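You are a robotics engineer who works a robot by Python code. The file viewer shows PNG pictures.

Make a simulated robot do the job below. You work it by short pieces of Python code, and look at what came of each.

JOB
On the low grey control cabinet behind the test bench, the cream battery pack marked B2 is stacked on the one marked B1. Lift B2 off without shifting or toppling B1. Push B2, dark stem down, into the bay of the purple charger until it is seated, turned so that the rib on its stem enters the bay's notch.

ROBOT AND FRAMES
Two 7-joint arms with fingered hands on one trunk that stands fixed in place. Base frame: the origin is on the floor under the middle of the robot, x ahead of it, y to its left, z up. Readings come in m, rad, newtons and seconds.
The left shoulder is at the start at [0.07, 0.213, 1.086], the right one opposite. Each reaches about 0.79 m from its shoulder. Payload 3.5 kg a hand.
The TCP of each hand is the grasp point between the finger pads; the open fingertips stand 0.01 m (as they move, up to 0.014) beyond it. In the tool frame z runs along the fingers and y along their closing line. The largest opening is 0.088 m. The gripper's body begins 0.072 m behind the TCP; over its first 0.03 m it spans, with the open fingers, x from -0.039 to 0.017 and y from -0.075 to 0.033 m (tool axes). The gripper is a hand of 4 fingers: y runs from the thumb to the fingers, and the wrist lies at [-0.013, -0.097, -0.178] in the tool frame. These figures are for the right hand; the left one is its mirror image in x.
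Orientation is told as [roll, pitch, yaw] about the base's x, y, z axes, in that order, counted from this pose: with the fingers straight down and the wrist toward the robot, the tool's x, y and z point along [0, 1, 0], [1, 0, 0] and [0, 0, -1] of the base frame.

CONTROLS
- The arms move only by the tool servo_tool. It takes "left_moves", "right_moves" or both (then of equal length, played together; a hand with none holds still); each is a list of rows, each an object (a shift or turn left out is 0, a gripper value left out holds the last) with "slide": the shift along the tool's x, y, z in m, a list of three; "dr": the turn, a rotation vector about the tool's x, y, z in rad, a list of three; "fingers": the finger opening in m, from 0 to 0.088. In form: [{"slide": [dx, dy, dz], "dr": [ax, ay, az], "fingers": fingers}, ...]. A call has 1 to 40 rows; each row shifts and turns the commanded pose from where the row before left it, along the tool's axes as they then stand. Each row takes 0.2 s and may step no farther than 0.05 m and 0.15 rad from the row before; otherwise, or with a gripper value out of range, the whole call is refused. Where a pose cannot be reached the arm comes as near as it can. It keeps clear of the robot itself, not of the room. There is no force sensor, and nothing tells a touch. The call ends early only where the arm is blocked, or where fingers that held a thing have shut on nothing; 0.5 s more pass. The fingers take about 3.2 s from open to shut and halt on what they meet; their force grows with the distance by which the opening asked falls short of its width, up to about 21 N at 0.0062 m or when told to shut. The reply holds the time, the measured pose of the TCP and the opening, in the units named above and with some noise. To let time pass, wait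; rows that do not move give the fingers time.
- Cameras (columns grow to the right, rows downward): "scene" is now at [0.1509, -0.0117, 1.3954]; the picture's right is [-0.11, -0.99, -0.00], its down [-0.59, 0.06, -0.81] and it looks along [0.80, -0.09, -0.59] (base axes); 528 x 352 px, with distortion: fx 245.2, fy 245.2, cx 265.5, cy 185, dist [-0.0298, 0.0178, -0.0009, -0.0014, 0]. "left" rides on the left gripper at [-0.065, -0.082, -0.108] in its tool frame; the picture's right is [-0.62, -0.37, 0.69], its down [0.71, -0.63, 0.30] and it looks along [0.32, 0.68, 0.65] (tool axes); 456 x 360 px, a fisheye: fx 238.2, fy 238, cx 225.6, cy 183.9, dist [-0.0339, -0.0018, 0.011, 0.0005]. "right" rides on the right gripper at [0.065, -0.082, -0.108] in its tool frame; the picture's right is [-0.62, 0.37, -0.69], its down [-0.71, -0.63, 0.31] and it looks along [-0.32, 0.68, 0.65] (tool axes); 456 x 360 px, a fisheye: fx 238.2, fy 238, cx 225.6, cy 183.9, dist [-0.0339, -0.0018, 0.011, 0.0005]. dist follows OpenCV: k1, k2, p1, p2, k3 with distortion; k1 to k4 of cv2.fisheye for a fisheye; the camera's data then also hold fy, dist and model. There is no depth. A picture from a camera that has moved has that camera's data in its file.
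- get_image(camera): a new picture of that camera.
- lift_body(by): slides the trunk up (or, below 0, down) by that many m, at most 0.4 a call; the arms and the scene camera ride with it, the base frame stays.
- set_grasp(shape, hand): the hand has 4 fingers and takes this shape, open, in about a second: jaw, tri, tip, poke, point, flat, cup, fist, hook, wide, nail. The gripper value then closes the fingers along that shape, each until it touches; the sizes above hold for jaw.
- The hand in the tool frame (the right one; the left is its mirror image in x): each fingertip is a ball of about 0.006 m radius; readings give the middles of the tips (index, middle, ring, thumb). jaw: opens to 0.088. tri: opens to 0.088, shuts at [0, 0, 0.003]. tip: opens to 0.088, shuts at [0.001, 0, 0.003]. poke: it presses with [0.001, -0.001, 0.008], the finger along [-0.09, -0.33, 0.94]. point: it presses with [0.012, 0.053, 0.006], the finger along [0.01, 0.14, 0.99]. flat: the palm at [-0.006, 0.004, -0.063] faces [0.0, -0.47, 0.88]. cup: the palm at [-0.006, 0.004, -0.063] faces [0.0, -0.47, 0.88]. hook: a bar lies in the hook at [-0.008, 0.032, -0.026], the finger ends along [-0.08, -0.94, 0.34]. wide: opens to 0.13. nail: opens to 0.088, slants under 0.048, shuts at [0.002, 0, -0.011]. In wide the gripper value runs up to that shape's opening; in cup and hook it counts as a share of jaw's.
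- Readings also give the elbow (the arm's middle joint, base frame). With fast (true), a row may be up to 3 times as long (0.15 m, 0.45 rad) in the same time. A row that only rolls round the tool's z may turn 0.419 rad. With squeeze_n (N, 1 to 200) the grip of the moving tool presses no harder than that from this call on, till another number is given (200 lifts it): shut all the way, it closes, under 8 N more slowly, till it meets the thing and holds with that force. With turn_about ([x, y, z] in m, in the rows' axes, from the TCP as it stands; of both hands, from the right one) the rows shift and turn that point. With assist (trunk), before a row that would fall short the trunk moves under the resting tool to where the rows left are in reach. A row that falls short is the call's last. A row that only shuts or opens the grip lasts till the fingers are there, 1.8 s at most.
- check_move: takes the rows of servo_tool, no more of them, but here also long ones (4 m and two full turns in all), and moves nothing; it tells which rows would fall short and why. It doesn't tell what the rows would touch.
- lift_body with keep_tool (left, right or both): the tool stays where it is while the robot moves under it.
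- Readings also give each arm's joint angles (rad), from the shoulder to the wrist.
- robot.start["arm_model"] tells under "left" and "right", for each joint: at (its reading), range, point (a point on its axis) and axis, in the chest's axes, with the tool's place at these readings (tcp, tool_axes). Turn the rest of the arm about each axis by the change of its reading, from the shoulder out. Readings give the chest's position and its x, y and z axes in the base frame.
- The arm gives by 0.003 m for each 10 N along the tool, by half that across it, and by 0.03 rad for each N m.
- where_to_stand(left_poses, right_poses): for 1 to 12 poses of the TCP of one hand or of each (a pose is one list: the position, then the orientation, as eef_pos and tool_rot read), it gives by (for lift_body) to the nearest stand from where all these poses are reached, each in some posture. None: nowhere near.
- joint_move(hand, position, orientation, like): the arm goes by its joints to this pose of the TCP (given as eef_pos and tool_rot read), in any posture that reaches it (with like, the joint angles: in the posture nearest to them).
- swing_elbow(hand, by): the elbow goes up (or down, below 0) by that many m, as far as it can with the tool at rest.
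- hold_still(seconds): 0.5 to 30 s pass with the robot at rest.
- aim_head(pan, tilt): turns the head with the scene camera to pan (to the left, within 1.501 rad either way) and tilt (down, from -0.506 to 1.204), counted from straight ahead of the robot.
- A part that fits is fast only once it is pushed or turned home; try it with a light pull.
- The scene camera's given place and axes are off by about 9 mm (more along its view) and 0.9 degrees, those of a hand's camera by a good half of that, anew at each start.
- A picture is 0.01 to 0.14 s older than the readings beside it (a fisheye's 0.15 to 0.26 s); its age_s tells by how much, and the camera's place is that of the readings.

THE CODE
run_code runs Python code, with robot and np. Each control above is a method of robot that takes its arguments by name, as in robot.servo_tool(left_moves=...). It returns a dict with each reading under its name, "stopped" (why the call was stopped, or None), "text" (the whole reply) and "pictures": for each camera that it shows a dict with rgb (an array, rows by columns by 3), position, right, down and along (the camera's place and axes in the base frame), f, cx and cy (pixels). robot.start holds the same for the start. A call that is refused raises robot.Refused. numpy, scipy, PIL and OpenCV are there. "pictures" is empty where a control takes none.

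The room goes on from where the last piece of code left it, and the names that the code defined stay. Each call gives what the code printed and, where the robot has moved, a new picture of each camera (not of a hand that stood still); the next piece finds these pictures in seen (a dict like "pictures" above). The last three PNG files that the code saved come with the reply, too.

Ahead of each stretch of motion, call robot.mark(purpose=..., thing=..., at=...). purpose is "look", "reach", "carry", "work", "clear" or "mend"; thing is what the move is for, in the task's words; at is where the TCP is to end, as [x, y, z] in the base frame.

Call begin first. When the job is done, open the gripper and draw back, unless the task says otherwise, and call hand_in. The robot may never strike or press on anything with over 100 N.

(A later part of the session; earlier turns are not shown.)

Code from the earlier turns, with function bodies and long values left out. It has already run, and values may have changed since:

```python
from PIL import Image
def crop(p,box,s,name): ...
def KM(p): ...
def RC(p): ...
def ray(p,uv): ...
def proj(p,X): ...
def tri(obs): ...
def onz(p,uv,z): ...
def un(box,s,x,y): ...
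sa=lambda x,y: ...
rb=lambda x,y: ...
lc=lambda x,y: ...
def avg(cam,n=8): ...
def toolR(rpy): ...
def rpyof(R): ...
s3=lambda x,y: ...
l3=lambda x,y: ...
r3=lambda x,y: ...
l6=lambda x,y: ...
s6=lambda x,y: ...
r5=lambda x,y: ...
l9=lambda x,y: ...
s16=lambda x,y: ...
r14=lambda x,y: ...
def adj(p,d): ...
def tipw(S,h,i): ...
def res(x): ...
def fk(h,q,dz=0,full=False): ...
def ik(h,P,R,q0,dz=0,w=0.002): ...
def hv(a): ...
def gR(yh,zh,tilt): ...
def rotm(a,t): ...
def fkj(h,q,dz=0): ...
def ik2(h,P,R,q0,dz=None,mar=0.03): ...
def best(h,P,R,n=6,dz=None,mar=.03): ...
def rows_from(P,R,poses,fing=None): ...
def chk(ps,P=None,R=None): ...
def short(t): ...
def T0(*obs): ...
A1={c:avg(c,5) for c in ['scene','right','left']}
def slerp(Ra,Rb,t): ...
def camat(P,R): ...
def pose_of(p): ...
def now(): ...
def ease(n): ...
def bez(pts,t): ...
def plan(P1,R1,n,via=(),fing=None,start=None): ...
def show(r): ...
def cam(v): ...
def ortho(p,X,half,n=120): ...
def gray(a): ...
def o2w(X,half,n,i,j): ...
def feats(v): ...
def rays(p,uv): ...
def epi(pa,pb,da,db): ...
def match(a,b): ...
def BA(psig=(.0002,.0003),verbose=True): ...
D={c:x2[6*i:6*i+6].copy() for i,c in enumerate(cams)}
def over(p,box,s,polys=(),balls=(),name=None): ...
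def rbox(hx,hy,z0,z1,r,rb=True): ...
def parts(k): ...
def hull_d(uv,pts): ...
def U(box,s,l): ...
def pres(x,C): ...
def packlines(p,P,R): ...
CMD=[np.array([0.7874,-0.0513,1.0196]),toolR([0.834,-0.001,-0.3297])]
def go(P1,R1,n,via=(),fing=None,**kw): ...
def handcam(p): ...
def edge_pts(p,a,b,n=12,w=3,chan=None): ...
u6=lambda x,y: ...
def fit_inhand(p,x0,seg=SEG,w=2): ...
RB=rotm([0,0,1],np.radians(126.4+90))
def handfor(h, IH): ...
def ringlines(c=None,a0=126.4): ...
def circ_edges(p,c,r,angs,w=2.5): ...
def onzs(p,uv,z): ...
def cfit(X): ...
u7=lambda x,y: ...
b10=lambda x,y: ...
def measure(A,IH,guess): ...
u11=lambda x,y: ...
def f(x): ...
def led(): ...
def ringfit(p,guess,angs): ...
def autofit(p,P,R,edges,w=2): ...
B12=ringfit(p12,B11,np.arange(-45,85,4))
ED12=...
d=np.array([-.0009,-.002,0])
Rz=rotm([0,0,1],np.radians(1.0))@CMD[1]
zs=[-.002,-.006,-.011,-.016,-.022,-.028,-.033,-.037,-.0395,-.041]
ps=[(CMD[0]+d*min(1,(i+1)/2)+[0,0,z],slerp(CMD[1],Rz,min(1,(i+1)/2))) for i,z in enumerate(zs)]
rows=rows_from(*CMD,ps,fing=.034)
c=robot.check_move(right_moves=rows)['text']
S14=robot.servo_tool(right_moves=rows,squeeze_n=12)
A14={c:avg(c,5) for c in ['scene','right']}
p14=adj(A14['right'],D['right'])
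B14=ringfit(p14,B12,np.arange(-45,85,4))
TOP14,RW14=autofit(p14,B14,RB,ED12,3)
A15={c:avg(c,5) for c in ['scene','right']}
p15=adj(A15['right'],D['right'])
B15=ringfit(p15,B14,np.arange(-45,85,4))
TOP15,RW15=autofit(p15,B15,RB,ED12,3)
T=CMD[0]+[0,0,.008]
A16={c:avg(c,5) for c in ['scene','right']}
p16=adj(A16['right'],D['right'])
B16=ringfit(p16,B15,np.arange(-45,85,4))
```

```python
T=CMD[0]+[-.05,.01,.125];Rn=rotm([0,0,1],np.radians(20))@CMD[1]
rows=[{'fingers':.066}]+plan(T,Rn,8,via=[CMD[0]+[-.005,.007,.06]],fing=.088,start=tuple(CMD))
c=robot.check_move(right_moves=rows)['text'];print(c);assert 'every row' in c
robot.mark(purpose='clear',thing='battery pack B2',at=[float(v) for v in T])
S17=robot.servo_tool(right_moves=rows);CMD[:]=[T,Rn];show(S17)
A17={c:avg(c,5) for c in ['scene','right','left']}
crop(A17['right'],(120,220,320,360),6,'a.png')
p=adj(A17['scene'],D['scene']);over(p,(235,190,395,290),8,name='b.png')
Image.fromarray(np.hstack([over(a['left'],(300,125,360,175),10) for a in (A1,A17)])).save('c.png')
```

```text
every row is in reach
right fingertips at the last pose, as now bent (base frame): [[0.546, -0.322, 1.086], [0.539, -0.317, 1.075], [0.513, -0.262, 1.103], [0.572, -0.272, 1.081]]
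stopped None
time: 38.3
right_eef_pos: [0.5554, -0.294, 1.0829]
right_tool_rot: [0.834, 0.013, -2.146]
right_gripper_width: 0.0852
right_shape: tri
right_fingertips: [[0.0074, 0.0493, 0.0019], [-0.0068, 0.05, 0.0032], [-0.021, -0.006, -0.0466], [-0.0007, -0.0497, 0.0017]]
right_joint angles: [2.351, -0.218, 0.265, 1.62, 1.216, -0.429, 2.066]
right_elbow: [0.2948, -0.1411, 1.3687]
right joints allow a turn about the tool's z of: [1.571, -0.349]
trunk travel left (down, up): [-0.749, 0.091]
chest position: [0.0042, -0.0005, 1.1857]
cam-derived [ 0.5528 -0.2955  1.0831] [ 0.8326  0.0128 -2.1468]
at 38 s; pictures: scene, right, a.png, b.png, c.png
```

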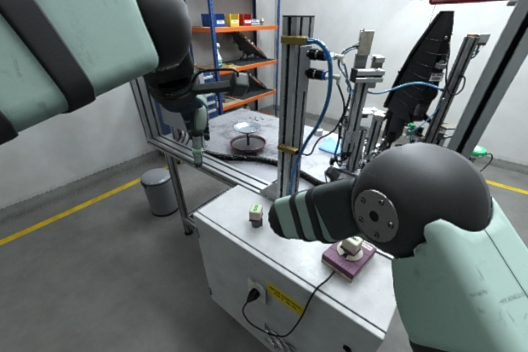

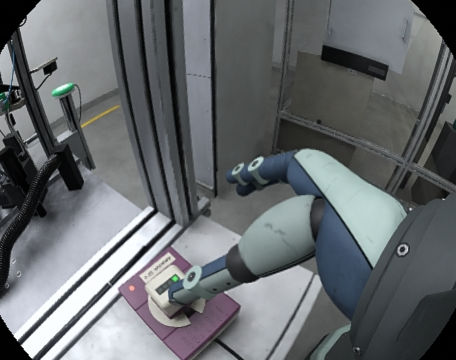

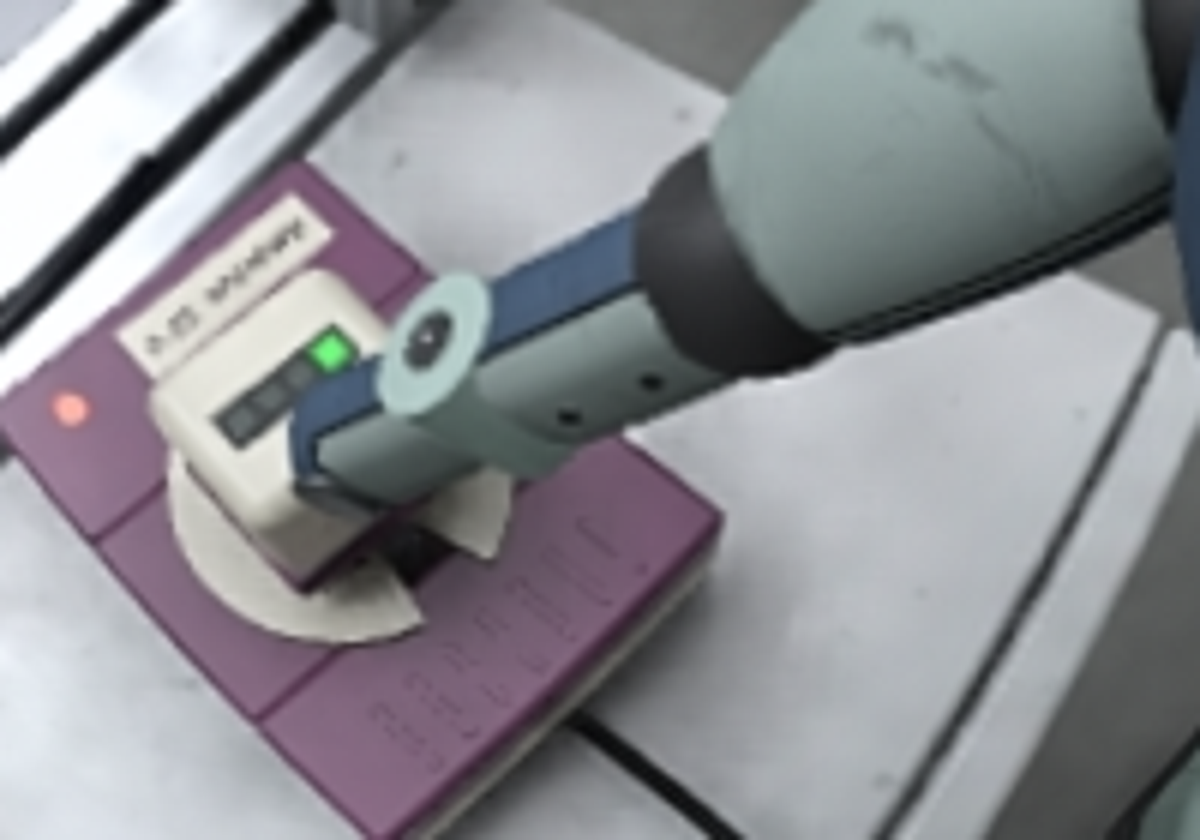

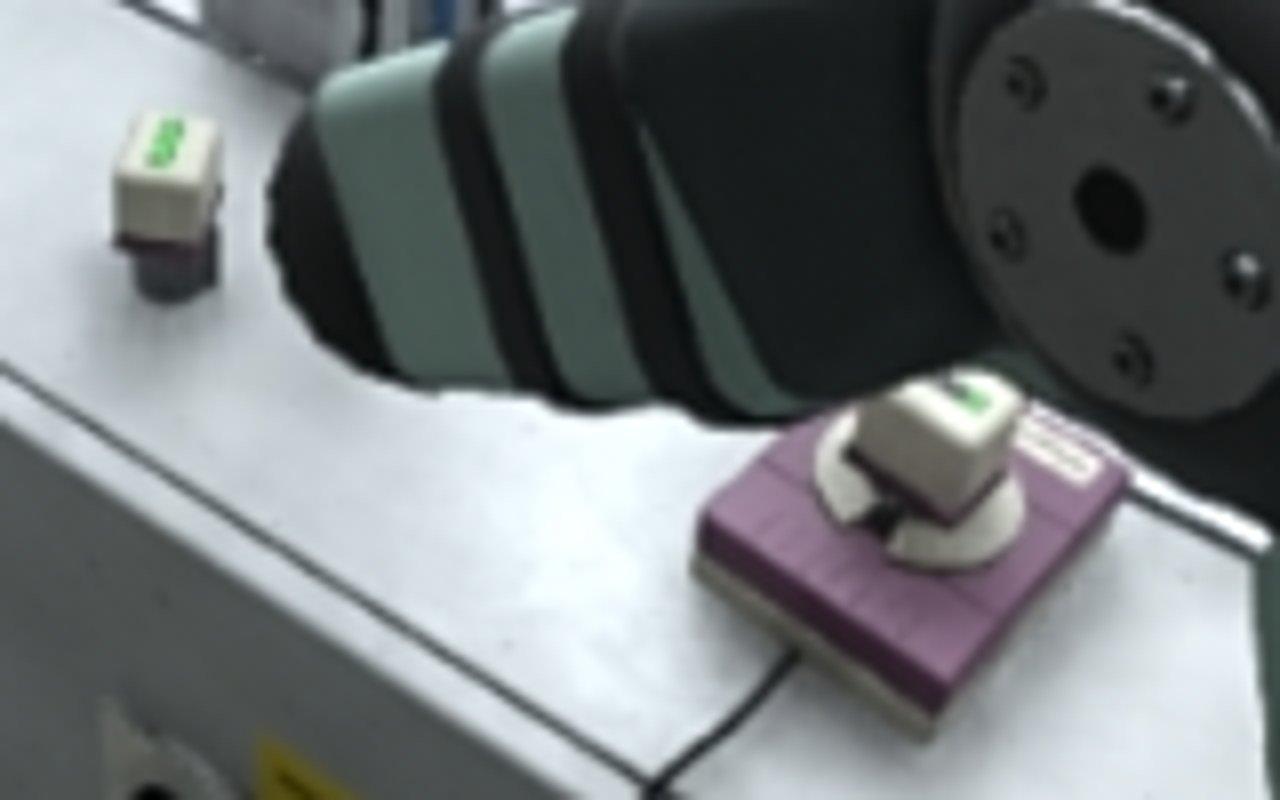

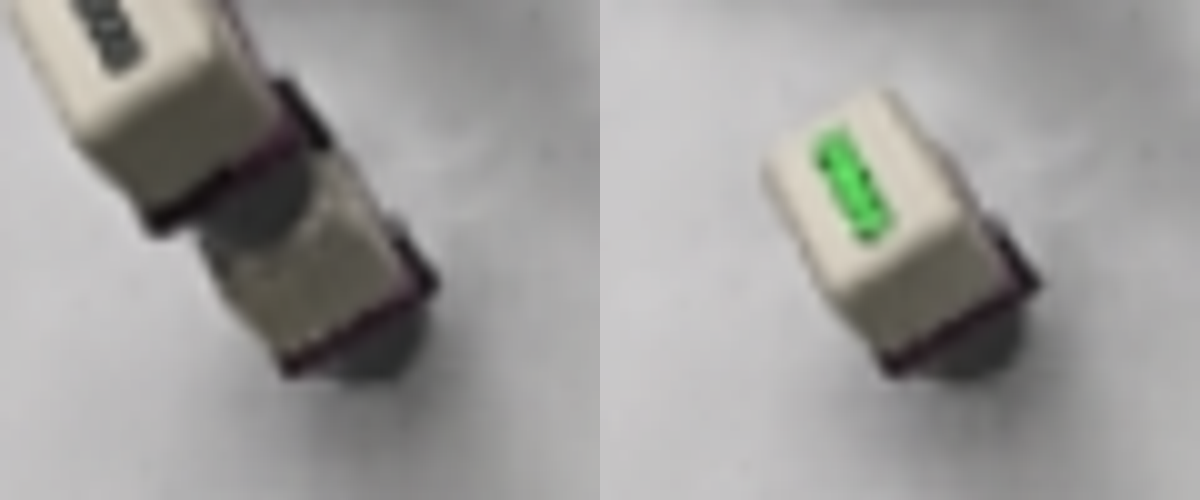

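Request:
hand_in()

```text
Handed in.
```

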